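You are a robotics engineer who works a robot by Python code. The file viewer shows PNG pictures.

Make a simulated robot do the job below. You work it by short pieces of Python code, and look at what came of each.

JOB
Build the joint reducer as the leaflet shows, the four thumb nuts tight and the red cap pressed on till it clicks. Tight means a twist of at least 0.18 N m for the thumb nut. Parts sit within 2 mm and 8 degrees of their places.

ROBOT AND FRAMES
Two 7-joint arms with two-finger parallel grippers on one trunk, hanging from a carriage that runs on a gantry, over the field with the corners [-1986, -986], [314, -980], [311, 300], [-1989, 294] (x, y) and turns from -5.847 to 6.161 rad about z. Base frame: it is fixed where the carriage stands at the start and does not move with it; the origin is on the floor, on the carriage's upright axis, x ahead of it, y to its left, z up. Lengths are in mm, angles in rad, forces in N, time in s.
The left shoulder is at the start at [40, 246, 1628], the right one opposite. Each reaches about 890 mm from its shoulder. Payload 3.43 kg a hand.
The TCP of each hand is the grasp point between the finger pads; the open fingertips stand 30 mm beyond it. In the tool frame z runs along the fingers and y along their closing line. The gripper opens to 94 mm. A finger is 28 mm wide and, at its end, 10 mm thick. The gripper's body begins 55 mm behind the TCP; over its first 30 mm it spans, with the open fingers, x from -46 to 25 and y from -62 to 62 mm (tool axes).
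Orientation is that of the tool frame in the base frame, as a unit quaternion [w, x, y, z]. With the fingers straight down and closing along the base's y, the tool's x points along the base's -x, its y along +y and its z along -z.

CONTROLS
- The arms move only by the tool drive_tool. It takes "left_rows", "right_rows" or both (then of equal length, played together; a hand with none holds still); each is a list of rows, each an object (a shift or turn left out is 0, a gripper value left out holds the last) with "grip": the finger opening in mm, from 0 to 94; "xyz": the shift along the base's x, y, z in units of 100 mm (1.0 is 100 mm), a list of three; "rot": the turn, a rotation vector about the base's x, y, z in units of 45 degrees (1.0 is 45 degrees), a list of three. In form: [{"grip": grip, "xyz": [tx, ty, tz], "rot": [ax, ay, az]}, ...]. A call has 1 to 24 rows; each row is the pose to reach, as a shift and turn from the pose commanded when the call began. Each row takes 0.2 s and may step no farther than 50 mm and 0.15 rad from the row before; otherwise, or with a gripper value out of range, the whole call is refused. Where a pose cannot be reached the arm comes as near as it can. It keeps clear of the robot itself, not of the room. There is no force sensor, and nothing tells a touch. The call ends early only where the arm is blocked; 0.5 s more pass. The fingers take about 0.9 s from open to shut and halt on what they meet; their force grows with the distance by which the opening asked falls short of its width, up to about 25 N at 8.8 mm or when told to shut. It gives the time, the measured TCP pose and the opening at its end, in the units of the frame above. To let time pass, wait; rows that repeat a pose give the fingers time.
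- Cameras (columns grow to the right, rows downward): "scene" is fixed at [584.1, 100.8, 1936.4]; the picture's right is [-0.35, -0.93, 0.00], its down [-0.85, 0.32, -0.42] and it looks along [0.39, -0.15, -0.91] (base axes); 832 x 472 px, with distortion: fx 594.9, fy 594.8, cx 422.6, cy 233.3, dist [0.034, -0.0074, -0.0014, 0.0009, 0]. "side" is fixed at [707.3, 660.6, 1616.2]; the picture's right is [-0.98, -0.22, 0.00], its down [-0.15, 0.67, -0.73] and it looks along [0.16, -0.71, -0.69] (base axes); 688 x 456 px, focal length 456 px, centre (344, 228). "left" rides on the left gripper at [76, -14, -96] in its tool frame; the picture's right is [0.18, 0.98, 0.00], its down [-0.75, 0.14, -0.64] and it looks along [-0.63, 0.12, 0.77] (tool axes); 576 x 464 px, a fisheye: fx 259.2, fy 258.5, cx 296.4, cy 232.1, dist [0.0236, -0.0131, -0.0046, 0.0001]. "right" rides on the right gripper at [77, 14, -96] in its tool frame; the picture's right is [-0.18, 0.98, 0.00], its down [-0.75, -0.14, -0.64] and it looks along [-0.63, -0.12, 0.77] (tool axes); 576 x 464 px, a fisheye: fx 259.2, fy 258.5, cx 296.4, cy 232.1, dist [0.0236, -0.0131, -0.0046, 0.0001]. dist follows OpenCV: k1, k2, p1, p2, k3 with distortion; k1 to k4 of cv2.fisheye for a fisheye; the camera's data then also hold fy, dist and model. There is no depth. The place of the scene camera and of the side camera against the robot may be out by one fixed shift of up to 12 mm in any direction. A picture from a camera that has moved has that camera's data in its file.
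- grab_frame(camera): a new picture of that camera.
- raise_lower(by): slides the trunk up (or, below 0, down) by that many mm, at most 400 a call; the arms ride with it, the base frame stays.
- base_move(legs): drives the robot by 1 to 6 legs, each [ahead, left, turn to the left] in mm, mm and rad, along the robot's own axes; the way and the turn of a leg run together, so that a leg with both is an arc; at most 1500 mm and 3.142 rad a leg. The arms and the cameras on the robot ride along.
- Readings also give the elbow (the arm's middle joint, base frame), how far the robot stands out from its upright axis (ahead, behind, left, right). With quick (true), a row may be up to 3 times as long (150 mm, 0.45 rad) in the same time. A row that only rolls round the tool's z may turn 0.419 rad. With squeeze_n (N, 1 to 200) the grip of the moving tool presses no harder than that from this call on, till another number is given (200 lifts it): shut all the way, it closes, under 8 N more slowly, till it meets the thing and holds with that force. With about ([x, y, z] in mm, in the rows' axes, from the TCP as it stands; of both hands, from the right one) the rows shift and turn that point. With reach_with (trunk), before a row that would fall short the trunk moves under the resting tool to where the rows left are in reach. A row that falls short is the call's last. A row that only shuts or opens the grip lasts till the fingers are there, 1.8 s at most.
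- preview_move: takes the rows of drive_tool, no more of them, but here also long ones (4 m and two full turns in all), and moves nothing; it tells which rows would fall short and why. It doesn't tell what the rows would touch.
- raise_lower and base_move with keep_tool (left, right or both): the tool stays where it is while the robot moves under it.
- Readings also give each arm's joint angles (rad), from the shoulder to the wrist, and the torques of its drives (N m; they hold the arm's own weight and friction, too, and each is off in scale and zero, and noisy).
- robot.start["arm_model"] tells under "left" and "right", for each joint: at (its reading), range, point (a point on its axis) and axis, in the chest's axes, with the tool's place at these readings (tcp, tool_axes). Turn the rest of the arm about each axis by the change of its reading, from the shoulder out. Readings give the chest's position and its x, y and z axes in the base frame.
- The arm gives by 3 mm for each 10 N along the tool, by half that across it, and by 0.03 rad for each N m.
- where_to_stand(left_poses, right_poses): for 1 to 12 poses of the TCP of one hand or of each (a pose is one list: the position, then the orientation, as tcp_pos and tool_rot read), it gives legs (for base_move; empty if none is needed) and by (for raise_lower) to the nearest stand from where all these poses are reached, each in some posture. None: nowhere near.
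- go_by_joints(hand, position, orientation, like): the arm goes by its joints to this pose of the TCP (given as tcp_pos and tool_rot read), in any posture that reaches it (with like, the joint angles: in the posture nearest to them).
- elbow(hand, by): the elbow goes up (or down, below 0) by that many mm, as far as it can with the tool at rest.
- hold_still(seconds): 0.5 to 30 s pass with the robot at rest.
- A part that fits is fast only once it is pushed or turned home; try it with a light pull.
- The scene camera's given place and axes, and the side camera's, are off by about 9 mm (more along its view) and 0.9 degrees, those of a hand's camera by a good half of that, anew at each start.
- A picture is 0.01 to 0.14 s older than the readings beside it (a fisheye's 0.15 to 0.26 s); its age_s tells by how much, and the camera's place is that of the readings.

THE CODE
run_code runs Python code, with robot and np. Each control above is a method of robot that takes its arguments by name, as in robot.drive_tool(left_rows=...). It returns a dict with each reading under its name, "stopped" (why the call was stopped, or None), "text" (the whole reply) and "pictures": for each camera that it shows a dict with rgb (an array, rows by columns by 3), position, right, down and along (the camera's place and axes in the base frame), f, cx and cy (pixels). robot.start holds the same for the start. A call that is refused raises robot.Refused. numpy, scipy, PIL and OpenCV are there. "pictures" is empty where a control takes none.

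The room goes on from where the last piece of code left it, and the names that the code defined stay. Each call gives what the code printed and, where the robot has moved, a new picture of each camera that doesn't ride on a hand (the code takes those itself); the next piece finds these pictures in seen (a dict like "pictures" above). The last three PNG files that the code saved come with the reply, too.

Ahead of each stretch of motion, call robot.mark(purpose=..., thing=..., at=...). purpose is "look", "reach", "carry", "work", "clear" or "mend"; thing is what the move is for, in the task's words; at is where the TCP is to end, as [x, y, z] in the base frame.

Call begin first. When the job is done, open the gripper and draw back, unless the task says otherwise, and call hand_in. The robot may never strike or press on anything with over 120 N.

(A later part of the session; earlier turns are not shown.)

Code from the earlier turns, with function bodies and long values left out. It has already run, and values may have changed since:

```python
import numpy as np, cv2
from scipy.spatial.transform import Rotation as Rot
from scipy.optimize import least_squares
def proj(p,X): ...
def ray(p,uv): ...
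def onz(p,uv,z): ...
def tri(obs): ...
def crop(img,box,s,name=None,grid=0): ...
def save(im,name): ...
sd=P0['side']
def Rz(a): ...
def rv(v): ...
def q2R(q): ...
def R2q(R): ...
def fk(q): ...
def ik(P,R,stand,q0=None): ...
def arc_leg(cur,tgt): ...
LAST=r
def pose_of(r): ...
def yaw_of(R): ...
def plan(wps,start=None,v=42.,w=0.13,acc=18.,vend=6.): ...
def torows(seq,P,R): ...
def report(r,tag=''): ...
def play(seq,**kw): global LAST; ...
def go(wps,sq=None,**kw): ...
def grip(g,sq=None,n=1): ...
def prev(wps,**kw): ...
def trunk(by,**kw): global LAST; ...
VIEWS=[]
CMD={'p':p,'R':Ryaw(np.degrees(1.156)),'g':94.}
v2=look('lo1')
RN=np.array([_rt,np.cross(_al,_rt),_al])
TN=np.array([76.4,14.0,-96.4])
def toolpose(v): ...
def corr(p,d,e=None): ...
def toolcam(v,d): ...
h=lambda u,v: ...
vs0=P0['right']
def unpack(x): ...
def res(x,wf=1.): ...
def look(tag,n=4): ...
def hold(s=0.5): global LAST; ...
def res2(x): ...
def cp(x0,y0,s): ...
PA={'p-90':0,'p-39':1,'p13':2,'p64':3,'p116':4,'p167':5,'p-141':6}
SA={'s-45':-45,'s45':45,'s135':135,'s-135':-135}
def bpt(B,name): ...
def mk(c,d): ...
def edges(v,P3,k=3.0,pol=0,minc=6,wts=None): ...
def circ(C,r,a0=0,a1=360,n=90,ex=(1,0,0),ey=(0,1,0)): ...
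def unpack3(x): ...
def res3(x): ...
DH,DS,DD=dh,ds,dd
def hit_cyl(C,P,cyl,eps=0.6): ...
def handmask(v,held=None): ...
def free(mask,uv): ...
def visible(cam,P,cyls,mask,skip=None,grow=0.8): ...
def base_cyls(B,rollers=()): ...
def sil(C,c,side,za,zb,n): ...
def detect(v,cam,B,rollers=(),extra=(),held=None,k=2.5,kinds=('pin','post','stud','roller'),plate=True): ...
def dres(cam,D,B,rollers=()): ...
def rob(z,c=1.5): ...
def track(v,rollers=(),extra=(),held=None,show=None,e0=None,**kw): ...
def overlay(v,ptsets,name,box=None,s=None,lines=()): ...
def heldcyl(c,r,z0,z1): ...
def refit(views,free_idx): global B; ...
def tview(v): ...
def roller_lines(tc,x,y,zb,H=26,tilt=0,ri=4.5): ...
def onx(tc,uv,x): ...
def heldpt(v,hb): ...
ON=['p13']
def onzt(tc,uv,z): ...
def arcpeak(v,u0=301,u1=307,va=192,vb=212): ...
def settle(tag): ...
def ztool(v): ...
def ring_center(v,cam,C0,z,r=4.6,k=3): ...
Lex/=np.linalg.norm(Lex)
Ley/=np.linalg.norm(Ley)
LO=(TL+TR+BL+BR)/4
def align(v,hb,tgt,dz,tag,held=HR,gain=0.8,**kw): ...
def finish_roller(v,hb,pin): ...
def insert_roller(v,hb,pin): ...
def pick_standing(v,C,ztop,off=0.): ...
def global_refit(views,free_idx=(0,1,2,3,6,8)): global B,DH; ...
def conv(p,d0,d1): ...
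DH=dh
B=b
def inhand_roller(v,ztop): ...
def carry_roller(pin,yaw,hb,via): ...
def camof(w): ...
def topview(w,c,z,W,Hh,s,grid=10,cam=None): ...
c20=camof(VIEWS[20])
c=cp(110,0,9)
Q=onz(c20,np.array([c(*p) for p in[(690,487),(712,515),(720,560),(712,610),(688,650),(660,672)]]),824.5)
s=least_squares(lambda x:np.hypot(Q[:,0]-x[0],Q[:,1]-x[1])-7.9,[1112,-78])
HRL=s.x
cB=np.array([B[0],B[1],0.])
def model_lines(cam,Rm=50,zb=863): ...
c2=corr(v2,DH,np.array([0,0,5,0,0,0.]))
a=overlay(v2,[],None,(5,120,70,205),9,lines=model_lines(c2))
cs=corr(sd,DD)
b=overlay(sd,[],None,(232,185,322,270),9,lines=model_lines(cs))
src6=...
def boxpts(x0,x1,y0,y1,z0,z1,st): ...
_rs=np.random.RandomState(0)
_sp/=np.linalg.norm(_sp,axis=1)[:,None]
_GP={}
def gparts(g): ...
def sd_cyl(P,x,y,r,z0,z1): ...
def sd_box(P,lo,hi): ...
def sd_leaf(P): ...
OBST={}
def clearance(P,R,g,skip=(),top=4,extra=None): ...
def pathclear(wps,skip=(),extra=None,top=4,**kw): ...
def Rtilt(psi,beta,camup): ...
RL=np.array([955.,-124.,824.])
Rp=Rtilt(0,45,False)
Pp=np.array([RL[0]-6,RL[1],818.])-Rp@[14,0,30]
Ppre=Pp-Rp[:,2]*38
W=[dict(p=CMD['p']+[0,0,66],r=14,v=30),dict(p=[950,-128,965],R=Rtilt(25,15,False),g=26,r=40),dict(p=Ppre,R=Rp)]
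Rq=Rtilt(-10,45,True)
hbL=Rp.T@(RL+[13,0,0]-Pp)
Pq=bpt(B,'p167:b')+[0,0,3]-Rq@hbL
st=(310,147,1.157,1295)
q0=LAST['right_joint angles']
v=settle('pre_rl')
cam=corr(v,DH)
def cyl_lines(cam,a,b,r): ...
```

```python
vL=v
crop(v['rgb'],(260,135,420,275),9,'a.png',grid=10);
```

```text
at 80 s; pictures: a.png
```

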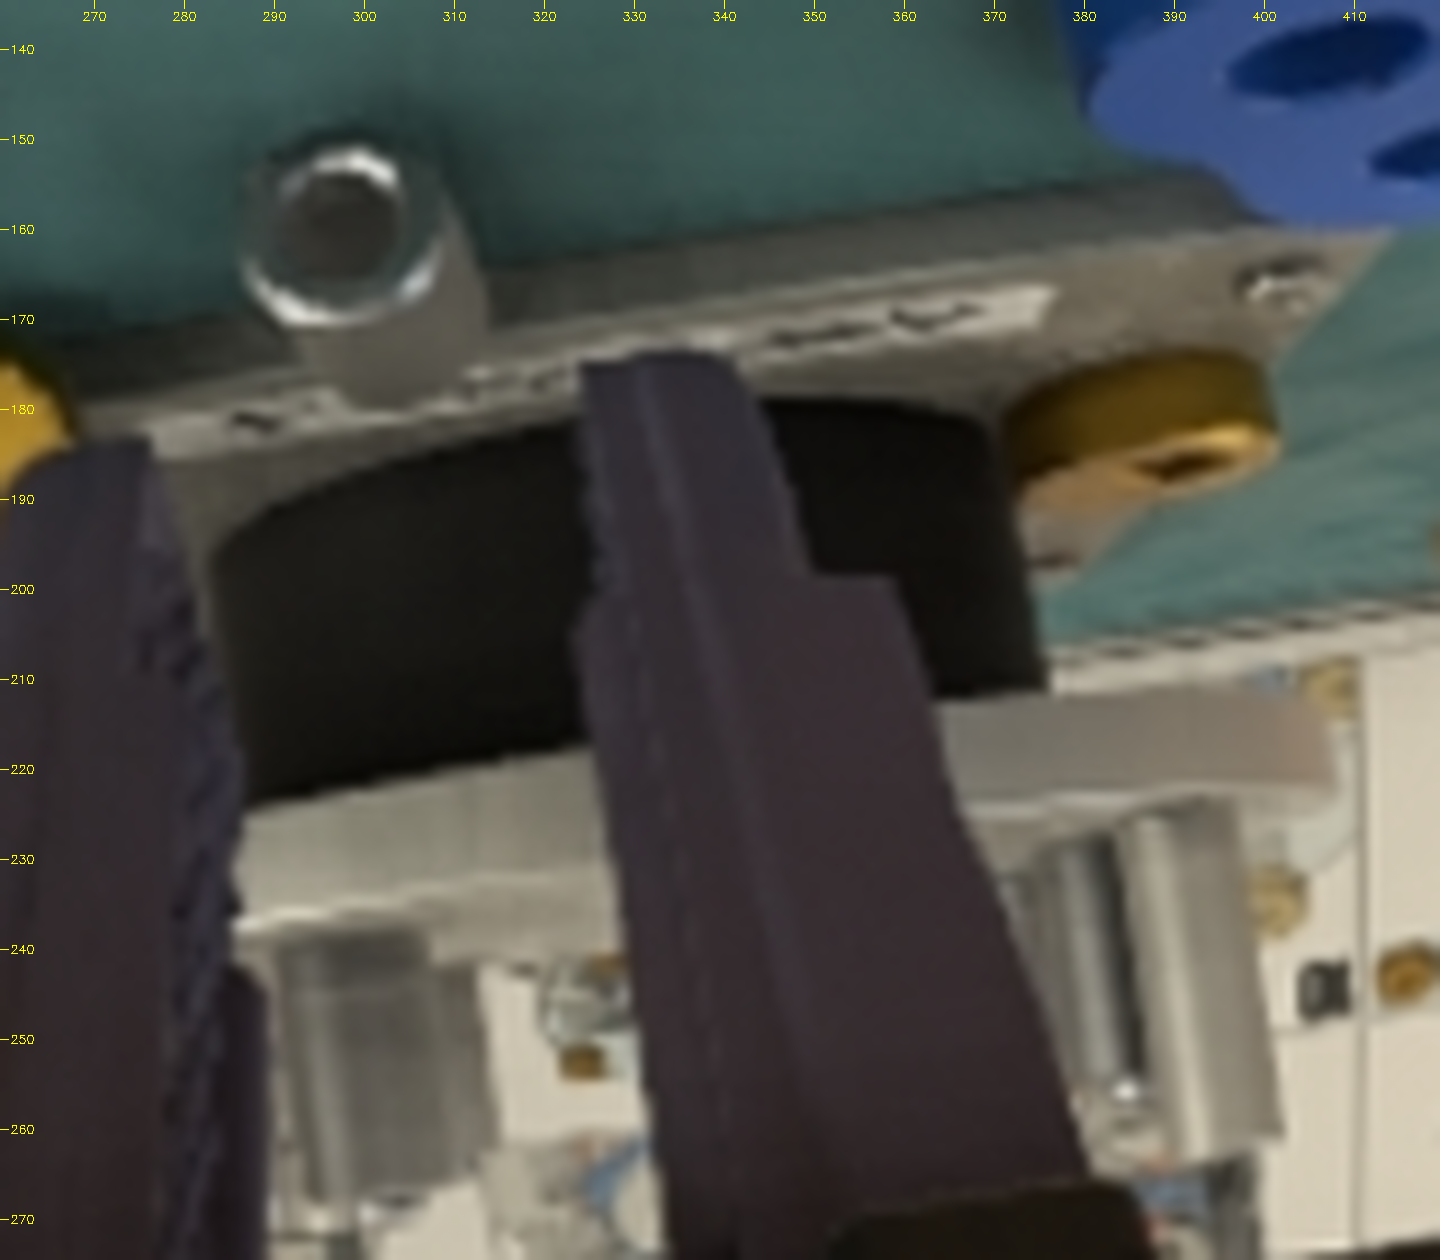

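```python
V=VIEWS
for i in (8,9,14,19,20,22,34,27): 
    w=V[i]; track(w,rollers=w['rollers'],held=w.get('held'))
def ringtri(idx,C0,r=4.5):
    obs=[]
    for i in idx:
        cam=camof(V[i]); C,rr=ring_center(V[i],cam,C0,C0[2],r); obs.append((cam,proj(cam,C))); print('   ',i,C.round(2),round(rr,2))
    return tri(obs)
print('r2',ringtri((8,9,14),[1084.6,5.5,842])); print('r1',ringtri((8,9,19,20),[1191.7,5.8,842]))
scr={'FL':([988,-43,827],(8,9,14,16,22)),'BL':([1118,-43,827],(8,19,20)),'FR':([988,-173,827],(22,27,34))}
ims=[]
for k,(C0,idx) in scr.items():
    print(k,ringtri(idx,C0,2.2))
ims=[topview(V[i],(955,-140),828.4,80,60,6) for i in (8,22,34)]; ims2=[topview(V[i],(955,-140),824,80,60,6) for i in (8,22,34)]
save(np.vstack([np.hstack(ims),np.hstack(ims2)]),'a.png')
```

```text
track way1 e [-0.75  1.08  0.32] [-0.0007 -0.0005  0.0025] n 322 med 0.15 tool [1062.62   11.43  980.74]
track hover1 e [-0.43 -0.08 -0.39] [ 0.001  -0.0001 -0.0009] n 213 med 0.13 tool [1103.88  -93.26  981.23]
track pre_r2 e [ 0.78  0.87 -1.55] [-0.0005  0.0002 -0.0012] n 357 med 0.16 tool [1086.84    5.93  889.64]
track over_r1 e [-1.13  0.25  0.18] [-0.0001  0.0011 -0.0004] n 138 med 0.16 tool [1192.68    6.29  989.5 ]
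track pre_r1 e [-0.32  0.17  0.83] [-0.0012 -0.0008  0.0001] n 115 med 0.23 tool [1194.26    6.12  894.18]
track hov_p116 e [ 0.76 -0.92  0.05] [-0.001  -0.0014  0.0006] n 230 med 0.21 tool [1031.54  -62.22  943.94]
track rel_p-141 e [ 0.64 -1.7  -0.21] [-0.0019 -0.0004 -0.0011] n 137 med 0.22 tool [1012.39 -139.22  915.55]
track hov_p-39 e [ 1.11 -0.66 -0.15] [-0.0002  0.0024 -0.0007] n 195 med 0.18 tool [1094.52 -139.36  944.21]
    8 [1084.25    5.93  842.  ] 4.51
    9 [1084.09    6.29  842.  ] 4.29
    14 [1084.63    5.63  842.  ] 4.39
r2 (array([1083.76471175,    5.79163373,  843.33585211]), [array([-0.2,  0.1]), array([0., 0.]), array([ 0.3, -0.2])])
    8 [1191.62    5.1   842.  ] 3.95
    9 [1191.62    5.77  842.  ] 4.06
    19 [1191.43    5.46  842.  ] 4.47
    20 [1191.6     5.86  842.  ] 4.36
r1 (array([1191.14954921,    5.47995764,  842.6887967 ]), [array([0.3, 0.1]), array([-0.,  0.]), array([ 0., -0.]), array([-0.5, -0.1])])
    8 [987.05 -43.66 827.  ] 2.23
    9 [986.25 -42.19 827.  ] 1.87
    14 [987.67 -43.25 827.  ] 2.91
    16 [986.89 -42.78 827.  ] 2.36
    22 [987.5 -42.9 827. ] 2.49
FL (array([987.10308569, -42.90506771, 829.20033981]), [array([0.3, 0.1]), array([-0.3,  0.6]), array([-0.5, -1.2]), array([0.2, 0.2]), array([ 0.3, -0. ])])
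    8 [1118.72  -43.3   827.  ] 4.85
    19 [1117.62  -43.25  827.  ] 2.15
    20 [1117.45  -43.34  827.  ] 2.45
BL (array([1117.47093408,  -42.80051732,  829.24879696]), [array([-0., -0.]), array([ 0.1, -0.1]), array([-0.1,  0.2])])
    22 [ 987.61 -173.18  827.  ] 3.49
    27 [ 987.11 -173.98  827.  ] 3.6
    34 [ 987.46 -172.42  827.  ] 2.49
FR (array([ 987.41076359, -173.19312863,  827.33238108]), [array([-0.2, -0.1]), array([-0.5,  0.7]), array([-0.6, -0.8])])
at 80 s; pictures: a.png
```

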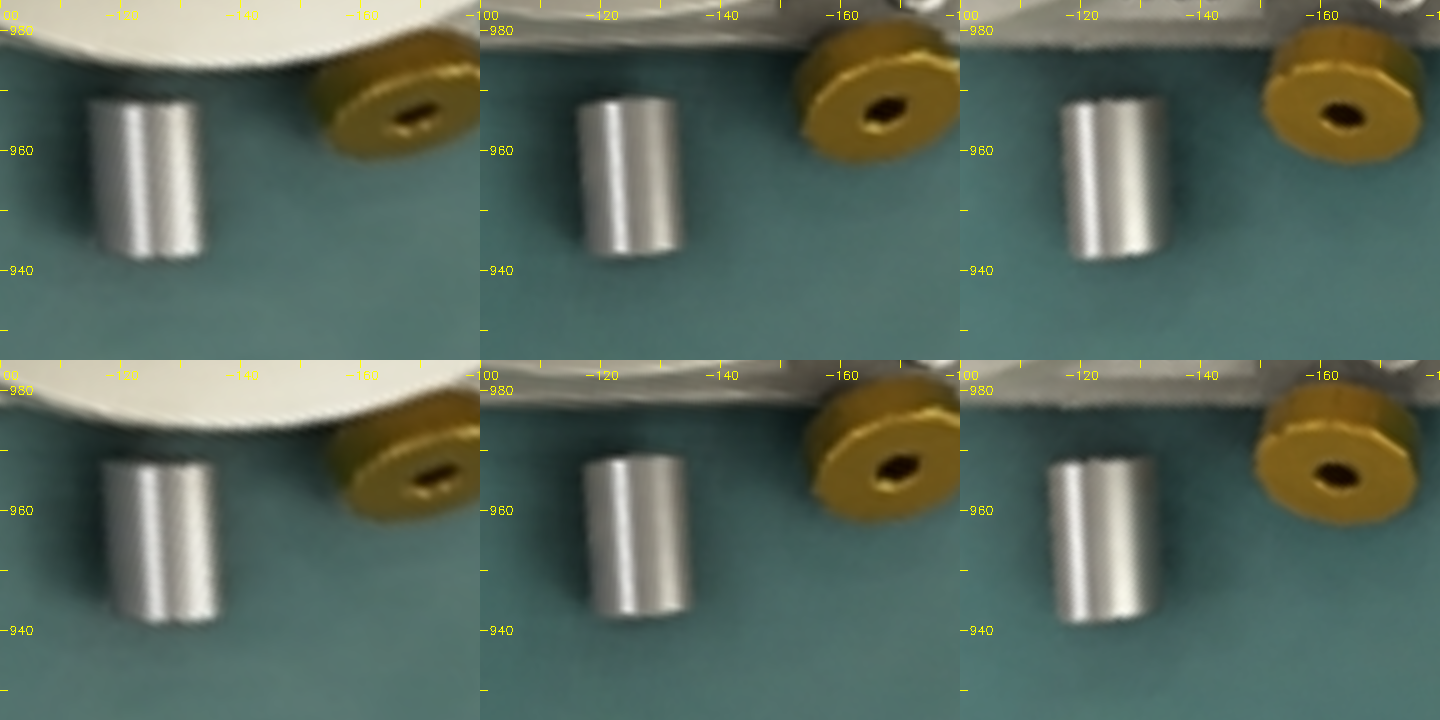

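```python
c=cp(260,135,9)
def oncyl(cam,uv,x,y,r):
    d=ray(cam,uv); o=cam['position'][:2]-[x,y]; a=d[:2]@d[:2]; b=d[:2]@o; t=(-b-np.sqrt(b*b-a*(o@o-r*r)))/a; return cam['position']+d*t
cam=corr(vL,DH)
print('round top',[oncyl(cam,c(*p),B[0],B[1],78)[2].round(1) for p in[(300,914),(450,886),(590,862),(1000,800),(1130,790)]])
print('round bot',[oncyl(cam,c(*p),B[0],B[1],78)[2].round(1) for p in[(250,808),(400,777),(580,746),(950,700),(1040,692),(1200,684)]])
print('bplate top',[onx(cam,c(*p),977.7).round(1) for p in[(120,400),(520,326),(800,284),(1100,245)]])
print('bplate bot',[onx(cam,c(*p),977.7).round(1) for p in[(100,345),(520,263),(800,217),(1100,178)]])
print('motor bot',[oncyl(cam,c(*p),B[0],B[1],47)[2].round(1) for p in[(350,474),(560,424),(800,399),(900,403)]])
for p in[(213,570),(243,780),(1010,500),(1047,680)]:
    d=ray(cam,c(*p)); w=B[:2]-cam['position'][:2]; hh=d[:2]/np.linalg.norm(d[:2]); print('motor r',round(hh[0]*w[1]-hh[1]*w[0],1))
print('roller end',onx(cam,c(343,232),942.5))
print('cam',[oncyl(cam,c(*p),1023,-52,15).round(1) for p in[(1140,352),(1160,432)]])
print(vL['tcp'],cam['position'])
```

```text
round top [np.float64(873.9), np.float64(873.8), np.float64(873.8), np.float64(873.3), np.float64(873.6)]
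round bot [np.float64(864.0), np.float64(864.0), np.float64(864.1), np.float64(864.4), np.float64(864.4), np.float64(864.4)]
bplate top [array([ 977.7, -150.3,  827.2]), array([ 977.7, -114.8,  826.7]), array([977.7, -90.3, 826.6]), array([977.7, -63.3, 826.7])]
bplate bot [array([ 977.7, -151.5,  821.8]), array([ 977.7, -113.9,  820.9]), array([977.7, -89.1, 820.5]), array([977.7, -61.9, 820.4])]
motor bot [np.float64(827.5), np.float64(828.0), np.float64(827.9), np.float64(827.9)]
motor r 46.7
motor r 46.5
motor r -46.5
motor r -47.0
roller end [ 942.5        -126.43294662  829.00634756]
cam [array([1008.1,  -53.3,  828.4]), array([1008. ,  -53. ,  836.8])]
[ 912.65588525 -125.5925845   878.34793323] [ 784.36222164 -115.9017122   890.50850316]
at 80 s; pictures: none, as the robot has not moved
```

```python
ZT=820.3; ZB=826.7
def seth(k,z0=None,z1=None):
    o=list(OBST[k])
    if o[0]=='cyl':
        if z0 is not None:o[4]=z0
        if z1 is not None:o[5]=z1
    else:
        if z0 is not None:o[1]=list(o[1][:2])+[z0]
        if z1 is not None:o[2]=list(o[2][:2])+[z1]
    OBST[k]=tuple(o)
seth('table',z1=ZT); seth('bplate',z1=ZB); seth('round',z0=863.3)
for k,z in dict(boardL=828,boardR=828,railsL=838,pegs=840,blue=830,n1=845,cap=835,cam=836.5,n4=838,hid=852.5,bearing=842,cover=841,hub=885,orange=848,scrap=865).items(): seth(k,z1=z)
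for k in OBST:
    if k.startswith('screw'): seth(k,z1=830)
RL=np.array([955.5,-125.2,828.4]); Rp=Rtilt(1,45,False)
Pp=np.array([RL[0]-6.5,RL[1]+.2,ZT+2])-Rp@[14,0,30]; print(Pp,clearance(Pp,Rp,26))
go([dict(p=Pp,R=Rp,v=14)],vend=3)
v=settle('at_rl'); cam=corr(v,DH)
overlay(v,[],'b.png',(240,140,380,260),9,lines=cyl_lines(cam,RL-[13,.5,0],RL+[13,.5,0],8));
```

```text
[ 937.68801463 -125.19745144  853.41269837] [(2.0, 'finger', 'table'), (2.3, 'finger', 'n1'), (16.9, 'finger', 'bplate'), (19.4, 'finger', 'round')]
[3 rows] t 81.0 tcp [ 938.6 -127.   854.2] err [ 0.9 -1.8  0.8] rerr [-0.001 -0.001 -0.005] gap 25.9 q [-0.08  1.7  -1.95  1.87  1.   -0.77  2.34] tq [-2.29, 19.56, -3.78, 0.7, 1.12, -0.45, 0.11] chest 1294.4 
look at_rl 36 n 4 of 5 tcp [ 938.42 -125.04  854.85] err [0.74 0.16 1.44] [-0.0011  0.001  -0.0062]
at 82 s; pictures: scene, side, b.png
```

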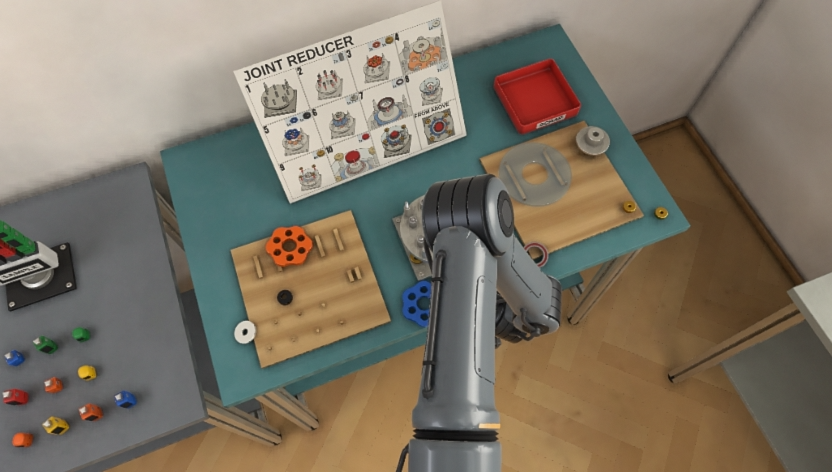

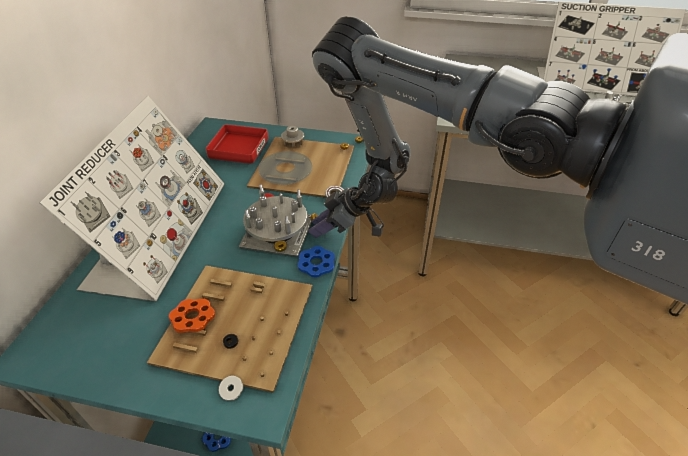

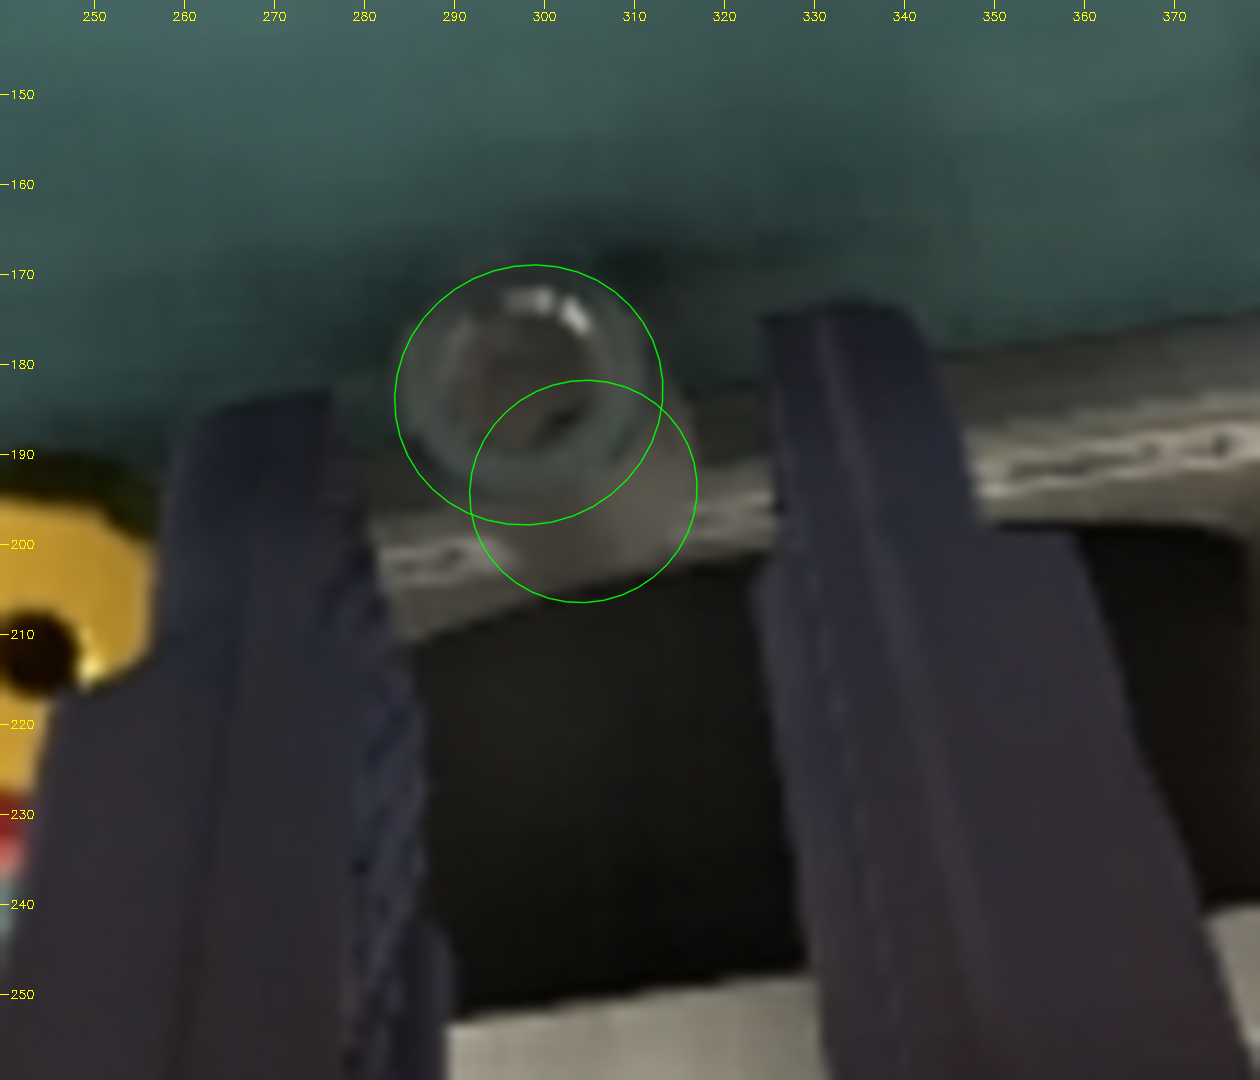

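```python
go([dict(p=CMD['p']+[0,-0.3,-2.6],v=5)],vend=3)
grip(0)
v=look('held_rl'); cam=corr(v,DH); vh=v
overlay(v,[],'b.png',(240,140,380,260),9,lines=cyl_lines(cam,RL-[13,.5,0],RL+[13,.5,0],8));
```

```text
[1 rows] t 82.0 tcp [ 938.6 -126.7  850.9] err [ 0.9 -1.2  0.1] rerr [-0.     0.001  0.004] gap 25.9 q [-0.08  1.69 -1.95  1.86  1.   -0.77  2.33] tq [-2.29, 18.74, -3.76, 0.41, 1.24, -0.49, 0.03] chest 1294.4 
[1 rows] t 83.2 tcp [ 938.6 -126.6  850.8] err [ 0.9 -1.1 -0. ] rerr [-0.     0.001  0.004] gap 15.0 q [-0.08  1.69 -1.95  1.86  1.   -0.77  2.33] tq [-2.73, 18.73, -3.8, 0.46, 1.16, -0.51, 0.12] chest 1294.4 
look held_rl 37 n 4 of 5 tcp [ 939.15 -125.68  852.3 ] err [ 1.46 -0.18  1.49] [-0.0015 -0.0002  0.0025]
at 83 s; pictures: scene, side, b.png
```

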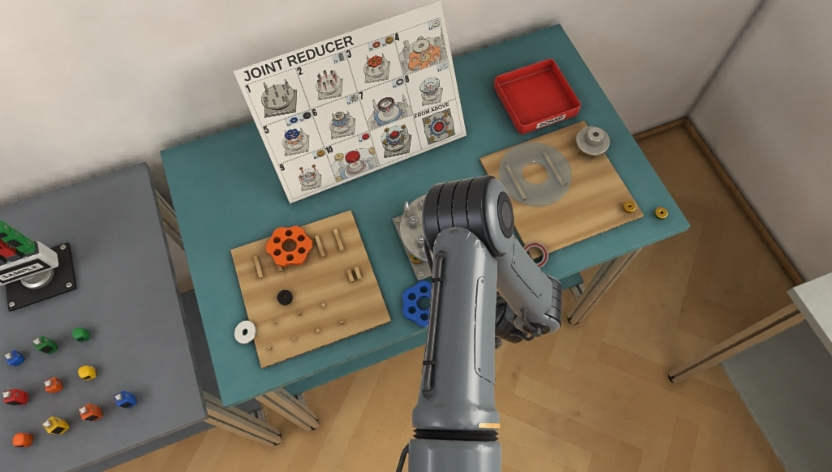

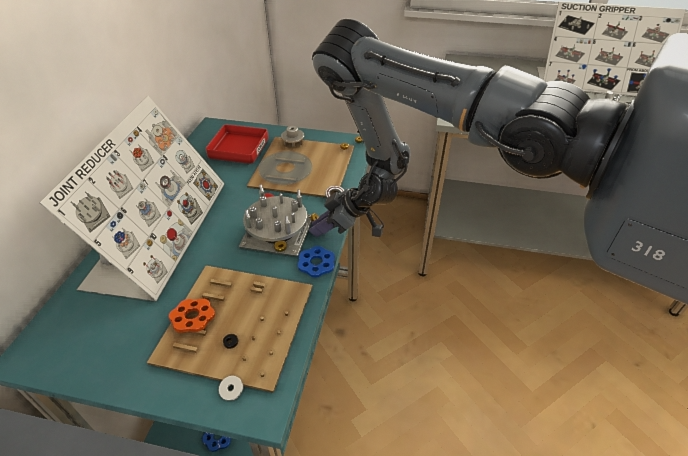

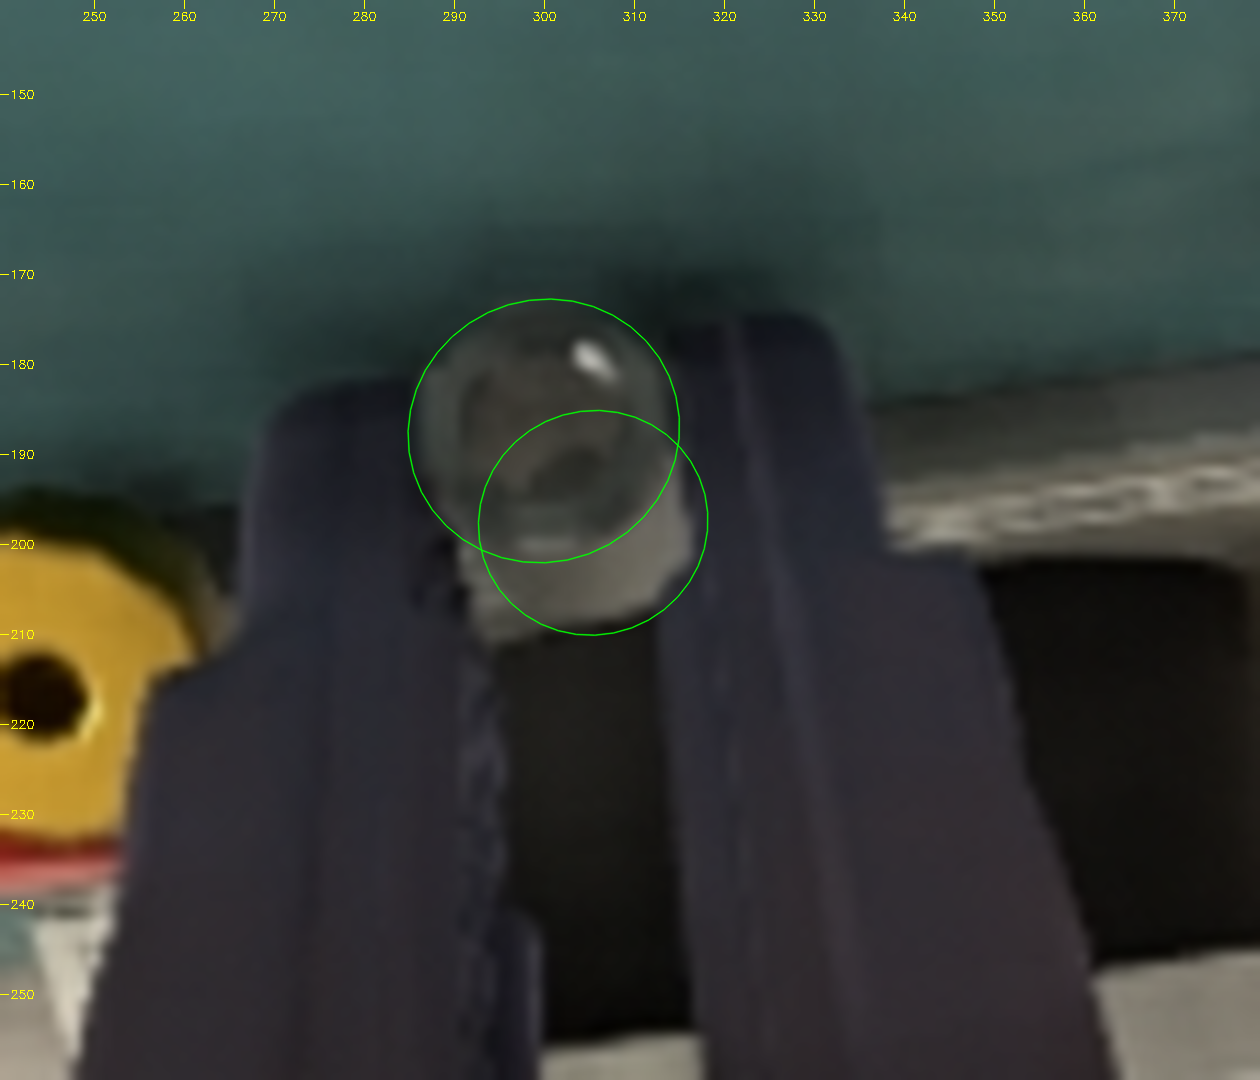

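```python
tc=toolcam(vh,DH); dray=ray(tc,(299.8,187.5)); Rt=vh['toolR']; Tt=np.array([938.7,-126.,851.3])
axt=Rt.T@np.array([1.,0,0]); axt[1]=0; axt/=np.linalg.norm(axt)
t_=((942.7-Tt[0])-(Rt@tc['position'])[0])/(Rt@dray)[0]; ht=tc['position']+dray*t_; hb=ht+25.6*axt; print(ht,axt,hb)
pin='p167'; Rq=Rtilt(-8,np.degrees(np.arctan2(-axt[0],axt[2])),True); print(Rq@axt)
P=bpt(B,pin+':t')+[0,0,4]-Rq@hb
Hpts=np.concatenate([circ(c_,8,n=16,ex=[0,1,0],ey=np.cross(axt,[0,1,0])) for c_ in(ht,hb)])
Rm=lambda a:CMD['R']@Rz(np.radians(a))
W=[dict(p=CMD['p']+[-6,0,40],r=15,v=30),dict(p=[935,-105,945],R=Rm(-85),r=20),dict(p=P+[-6,0,30],R=Rq,r=12),dict(p=P,v=14)]
prev(W,w=0.145); print(pathclear(W,extra=Hpts,top=8,w=0.145))
```

```text
[14.08104194 -0.12788259 19.72870956] [-0.70696656  0.          0.70724697] [-4.01730199 -0.12788259 37.83423212]
[ 0. -0. -1.]
26 rows: every row is in reach
[(4.6, 0, 'held', 'table'), (5.4, 0, 'finger', 'table'), (5.7, 25, 'held', 'p167'), (7.9, 25, 'finger', 'p167'), (10.0, 1, 'finger', 'round'), (11.3, 0, 'held', 'bplate'), (12.5, 1, 'held', 'round'), (15.0, 0, 'finger', 'n1')]
at 83 s; pictures: scene, side
```

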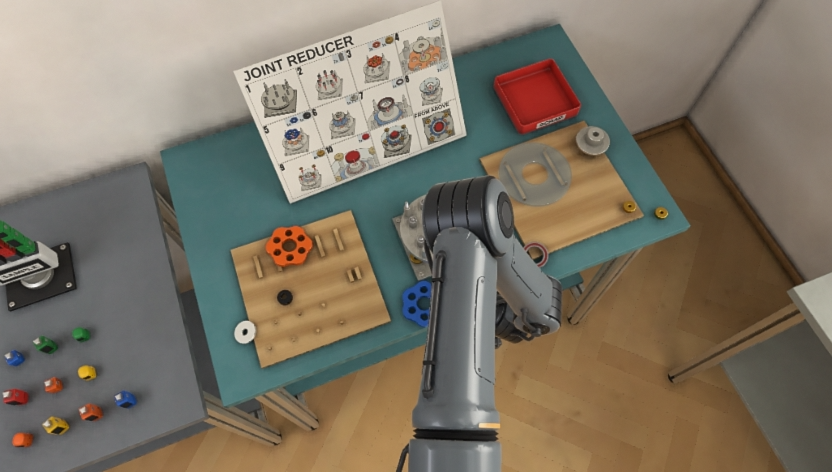

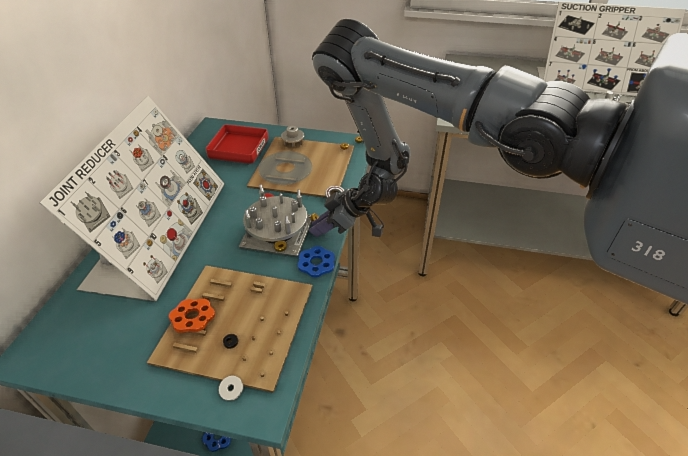

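```python
W=[dict(p=CMD['p']+[-10,0,42],R=Rm(-16),r=15),dict(p=[935,-105,945],R=Rm(-85),r=20),dict(p=P+[-3,0,22],R=Rq,r=10),dict(p=P,v=16)]
print(len(plan(W,w=0.148)),pathclear(W,extra=Hpts,top=6,w=0.148))
robot.mark(purpose='carry',thing='roller',at=(P-[0,0,28]).tolist())
go(W,w=0.148)
v=settle('hov_'+pin); cam=track(v,rollers=ON,held=Hpts,show='a.png'); print('miss',heldpt(v,hb)-bpt(B,pin+':t'))
tc=tview(v)
overlay(v,[],'b.png',(265,155,345,235),12,lines=cyl_lines(tc,ht,hb,8)+cyl_lines(tc,ht,hb,4.4));
```

```text
24 [(5.7, 23, 'held', 'p167'), (7.9, 23, 'finger', 'p167'), (8.1, 0, 'held', 'table'), (8.5, 0, 'finger', 'table'), (12.6, 1, 'finger', 'round'), (12.7, 0, 'held', 'bplate')]
[24 rows] t 88.4 tcp [978.  -93.9 935. ] err [-0.3 -0.8  0.3] rerr [-0.004 -0.003 -0.007] gap 14.8 q [-0.48  2.05 -1.47  2.08  0.64 -0.81 -0.35] tq [1.6, 17.35, -3.7, -0.76, 0.65, -0.73, 0.17] chest 1294.0 
look hov_p167 38 n 4 of 5 tcp [979.57 -93.68 934.9 ] err [ 1.25 -0.55  0.21] [-0.0002  0.0002  0.0025]
track hov_p167 e [-1.36  0.29  0.65] [ 0.0013  0.0005 -0.0054] n 214 med 0.2 tool [978.21 -93.4  935.55]
miss [-0.13967901 -0.29990734  4.8407731 ]
at 89 s; pictures: scene, side, a.png, b.png
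```

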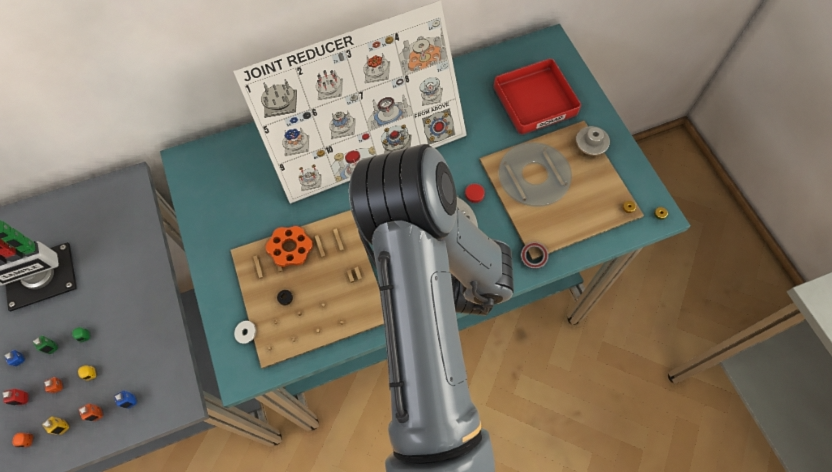

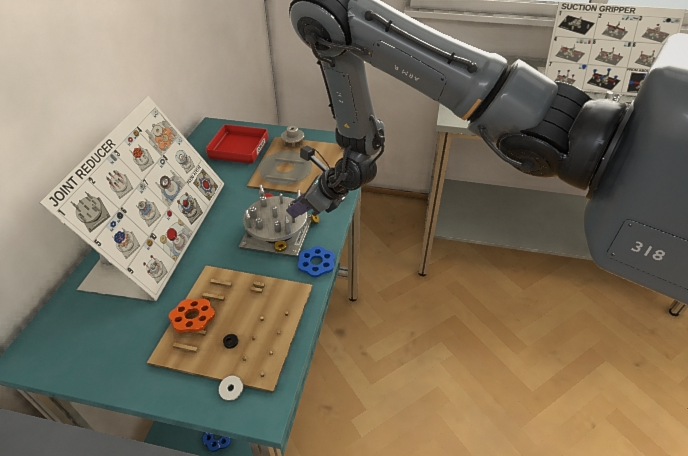

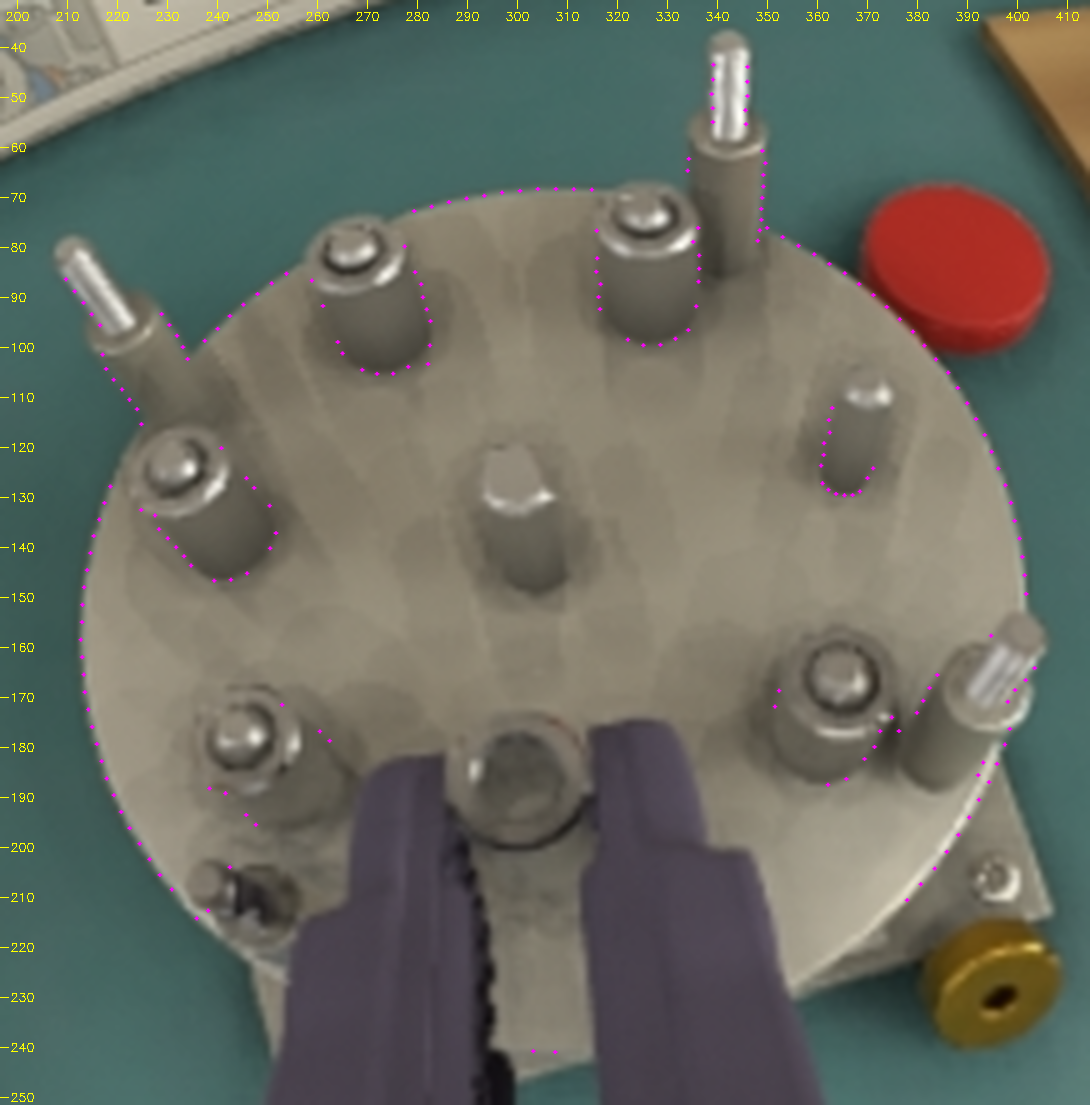

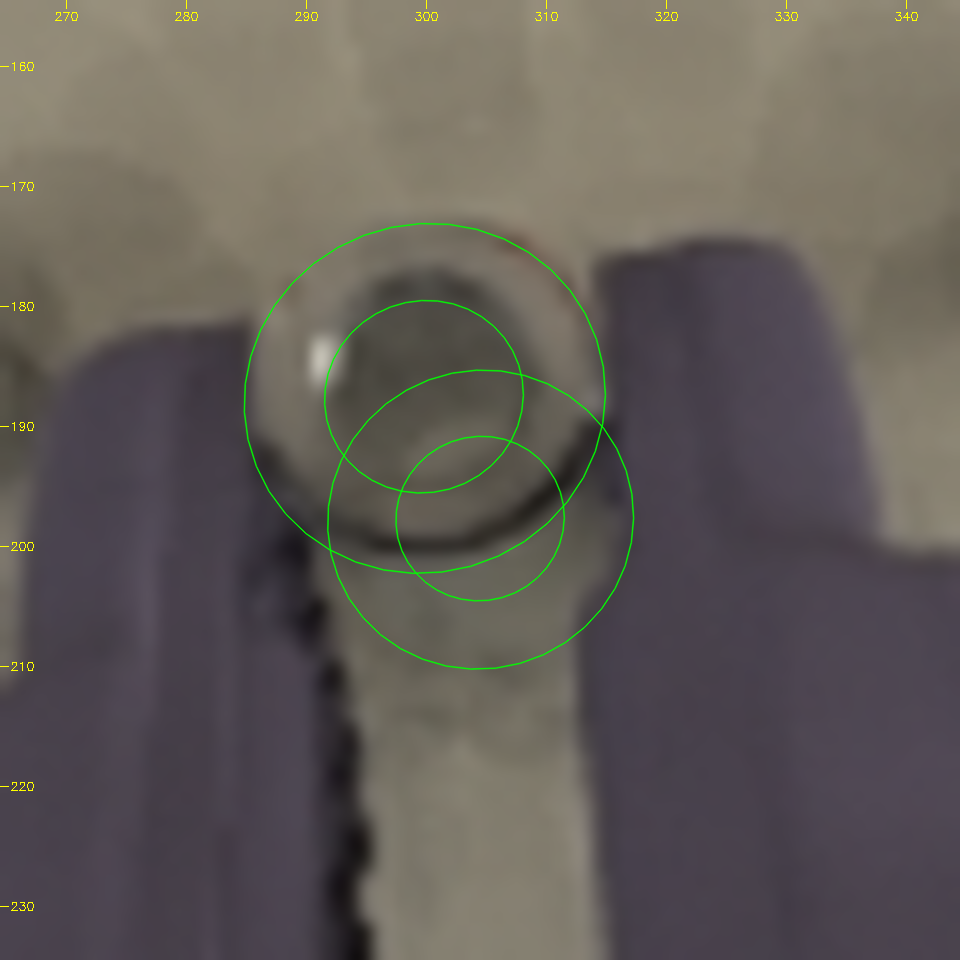

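```python
m=heldpt(v,hb)-bpt(B,pin+':b'); P=CMD['p'].copy()
go([dict(p=P+[0,0,-10],v=6,r=1),dict(p=P+[0,0,-m[2]+4.5],v=10)],vend=3)
grip(24); ON.append(pin); OBST[pin]=OBST[pin][:3]+(8,873,901)
v=look('rel_'+pin); track(v,rollers=ON,show='a.png');
```

```text
[4 rows] t 90.1 tcp [977.6 -92.8 906.5] err [-0.7  0.3  0.2] rerr [-0.001 -0.003  0.005] gap 14.8 q [-0.48  1.96 -1.44  2.02  0.62 -0.83 -0.38] tq [1.15, 17.63, -3.33, -1.86, 0.6, -0.99, 0.11] chest 1294.0 
[1 rows] t 90.9 tcp [978.2 -94.2 905. ] err [-0.1 -1.1 -1.3] rerr [-0.001 -0.003  0.005] gap 23.6 q [-0.48  1.96 -1.44  2.02  0.62 -0.83 -0.38] tq [1.15, 16.52, -3.36, -0.02, 0.65, -0.64, 0.05] chest 1294.0 
look rel_p167 39 n 4 of 5 tcp [978.09 -92.94 907.62] err [-0.23  0.2   1.27] [0.0012 0.0002 0.0014]
track rel_p167 e [ 1.1  -0.78 -0.16] [-0.0023  0.0004 -0.0008] n 262 med 0.21 tool [979.19 -93.72 907.46]
at 91 s; pictures: scene, side, a.png
```

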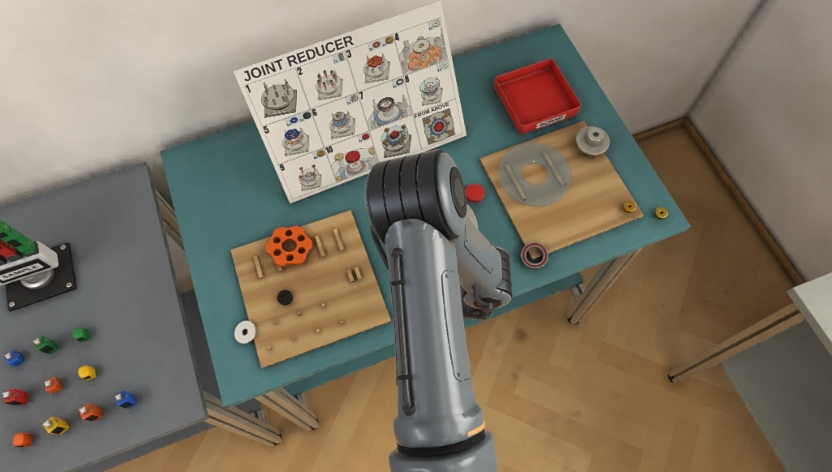

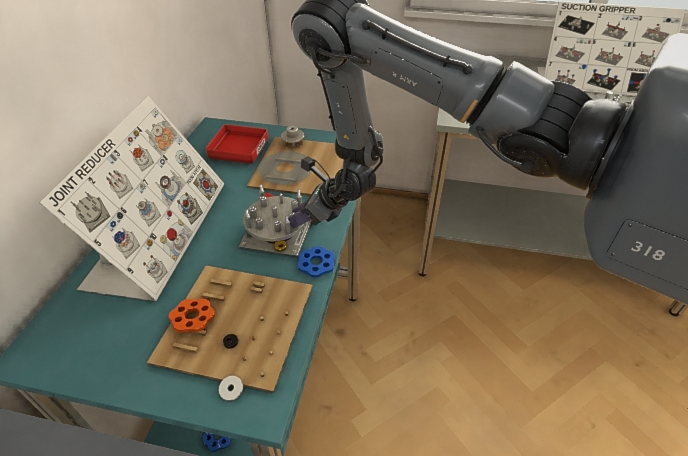

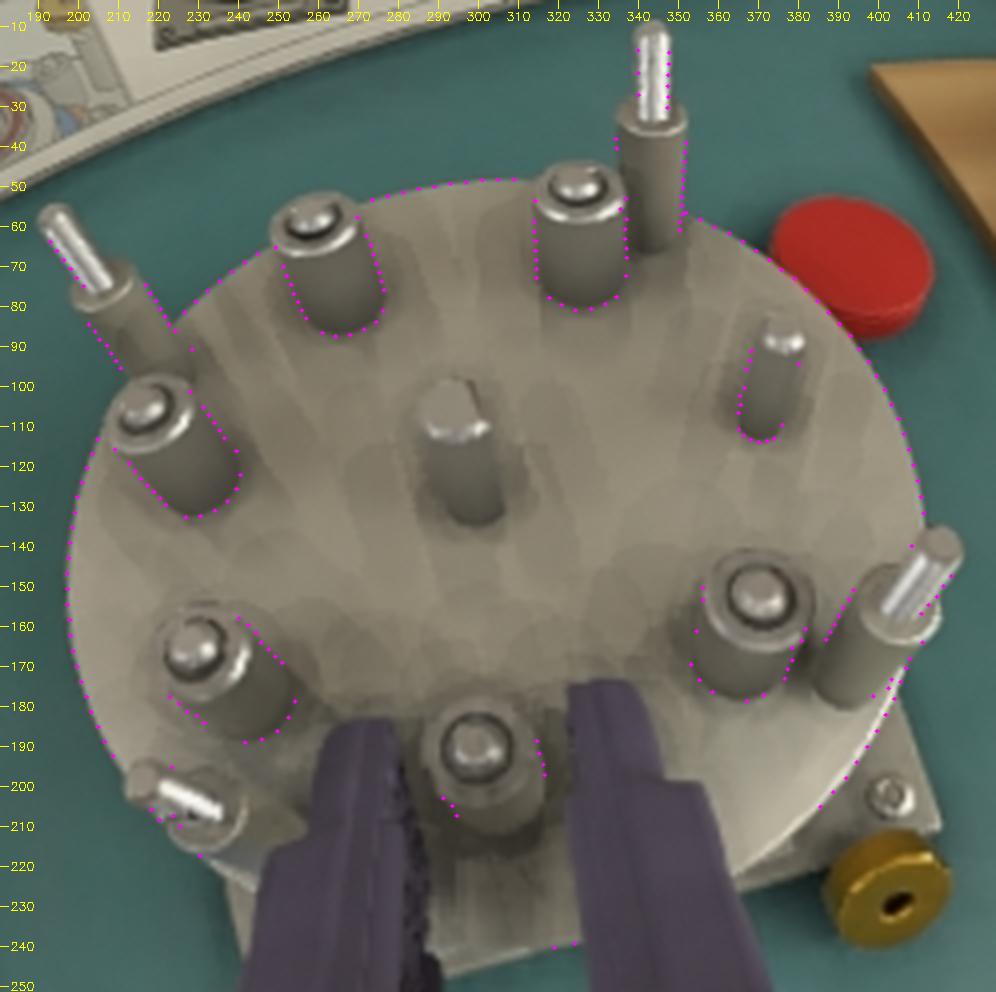

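```python
c=cp(110,0,9); c20=camof(VIEWS[20])
Q=onz(c20,np.array([c(*p) for p in[(690,487),(712,515),(720,560),(712,610),(688,650),(660,672)]]),ZB+.6)
HRL=least_squares(lambda x:np.hypot(Q[:,0]-x[0],Q[:,1]-x[1])-7.9,[1112,-78]).x; print(HRL,np.linalg.norm(HRL-B[:2]),np.degrees(np.arctan2(*(HRL-B[:2])[::-1])))
OBST['hid']=('cyl',HRL[0],HRL[1],8,ZB,ZB+25.6)
def under_pose(C,az,beta,u,zL,camup=True):
    R=Rtilt(az+180,beta,camup); sx=14 if camup else -14
    out=np.array([np.cos(np.radians(az)),np.sin(np.radians(az)),0])
    U=np.array([C[0],C[1],zL+28*np.sin(np.radians(beta))])-out*u
    return U-R@[sx,0,30],R,out
for az in(24,28):
  for beta,u in((28,3.3),(30,3.6),(33,4.3),(36,4.8)):
    P_,R_,out=under_pose(HRL,az,beta,u,ZB+1.5)
    print(az,beta,P_.round(1),clearance(P_,R_,22,top=4),clearance(P_,R_,15,skip=('hid',),top=1))
    for zt in(1170,):
        for PP in(P_,P_+out*17+[0,0,6],P_-R_[:,2]*35):
            q,e,el=ik(PP,R_,(309,0,1.41,zt),[0.9,1.2,-2.2,0.4,0,1.5,2.2]); print('      ',zt,q.round(2),round(e,1))
lp=robot.grab_frame(camera='left')['pictures']['left']; save(lp['rgb'],'a.png')
```

```text
[1114.27274715  -73.0579964 ] 70.70694124017916 29.482362977058052
24 28 [1135.4  -63.6  861.3] [(0.7, 'finger', 'screw11'), (1.0, 'finger', 'round'), (1.5, 'finger', 'bplate'), (3.0, 'finger', 'hid')] [(0.8, 'finger', 'round')]
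       1170 [ 0.41  1.37 -2.13  0.04  0.35  1.84  2.99] 17.1
       1170 [ 0.51  1.37 -2.23  0.04  0.33  1.83  2.99] 7.2
       1170 [ 0.6   1.4  -2.3   0.04  0.34  1.87  2.99] 10.8
24 30 [1135.8  -63.5  861.2] [(0.6, 'finger', 'screw11'), (1.0, 'finger', 'round'), (1.5, 'finger', 'bplate'), (3.0, 'finger', 'hid')] [(0.9, 'finger', 'round')]
       1170 [ 0.43  1.36 -2.16  0.04  0.34  1.86  2.99] 12.7
       1170 [ 0.52  1.37 -2.26  0.04  0.33  1.84  2.99] 2.8
       1170 [ 0.62  1.4  -2.34  0.04  0.33  1.89  2.99] 5.7
24 33 [1136.   -63.4  861. ] [(0.3, 'finger', 'screw11'), (1.0, 'finger', 'round'), (1.5, 'finger', 'bplate'), (3.0, 'finger', 'hid')] [(0.9, 'finger', 'round')]
       1170 [ 0.45  1.36 -2.2   0.04  0.34  1.88  2.99] 6.3
       1170 [ 0.74  1.36 -2.56  0.09  0.06  1.84  2.74] 0.4
       1170 [ 0.71  1.38 -2.48  0.04  0.18  1.9   2.85] 0.0
24 36 [1136.3  -63.2  860.7] [(0.2, 'finger', 'screw11'), (1.0, 'finger', 'round'), (1.5, 'finger', 'bplate'), (3.0, 'finger', 'hid')] [(1.0, 'finger', 'round')]
       1170 [ 0.48  1.35 -2.24  0.04  0.32  1.91  2.98] 0.0
       1170 [ 0.73  1.35 -2.56  0.09  0.07  1.87  2.75] 7.1
       1170 [ 0.74  1.36 -2.56  0.04  0.1   1.92  2.78] 7.1
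28 28 [1134.7  -62.2  861.3] [(-0.4, 'finger', 'screw11'), (1.5, 'finger', 'bplate'), (1.5, 'finger', 'round'), (3.0, 'finger', 'hid')] [(1.3, 'finger', 'round')]
       1170 [ 0.43  1.37 -2.16  0.04  0.41  1.84  2.99] 18.6
       1170 [ 0.53  1.37 -2.26  0.04  0.4   1.82  2.99] 9.0
       1170 [ 0.62  1.4  -2.34  0.04  0.4   1.87  2.99] 12.6
28 30 [1135.   -62.   861.2] [(-0.4, 'finger', 'screw11'), (1.5, 'finger', 'bplate'), (1.6, 'finger', 'round'), (3.0, 'finger', 'hid')] [(1.3, 'finger', 'round')]
       1170 [ 0.45  1.36 -2.19  0.04  0.41  1.85  2.99] 14.3
       1170 [ 0.55  1.37 -2.29  0.04  0.39  1.84  2.99] 4.7
       1170 [ 0.65  1.4  -2.37  0.04  0.4   1.88  2.99] 7.7
28 33 [1135.3  -61.9  861. ] [(-0.9, 'finger', 'screw11'), (1.5, 'finger', 'bplate'), (1.6, 'finger', 'round'), (3.0, 'finger', 'hid')] [(1.4, 'finger', 'round')]
       1170 [ 0.48  1.35 -2.24  0.04  0.4   1.88  2.99] 8.1
       1170 [ 0.61  1.35 -2.39  0.04  0.3   1.86  2.91] 0.0
       1170 [ 0.67  1.39 -2.42  0.04  0.39  1.9   2.99] 0.4
28 36 [1135.6  -61.7  860.7] [(-0.9, 'finger', 'screw11'), (1.5, 'finger', 'bplate'), (1.6, 'finger', 'round'), (3.0, 'finger', 'hid')] [(1.3, 'finger', 'round')]
       1170 [ 0.5   1.35 -2.28  0.04  0.39  1.9   2.99] 1.8
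       1170 [ 0.7   1.33 -2.56  0.05  0.1   1.88  2.72] 4.2
       1170 [ 0.74  1.36 -2.56  0.04  0.22  1.92  2.83] 4.5
at 91 s; pictures: a.png
```

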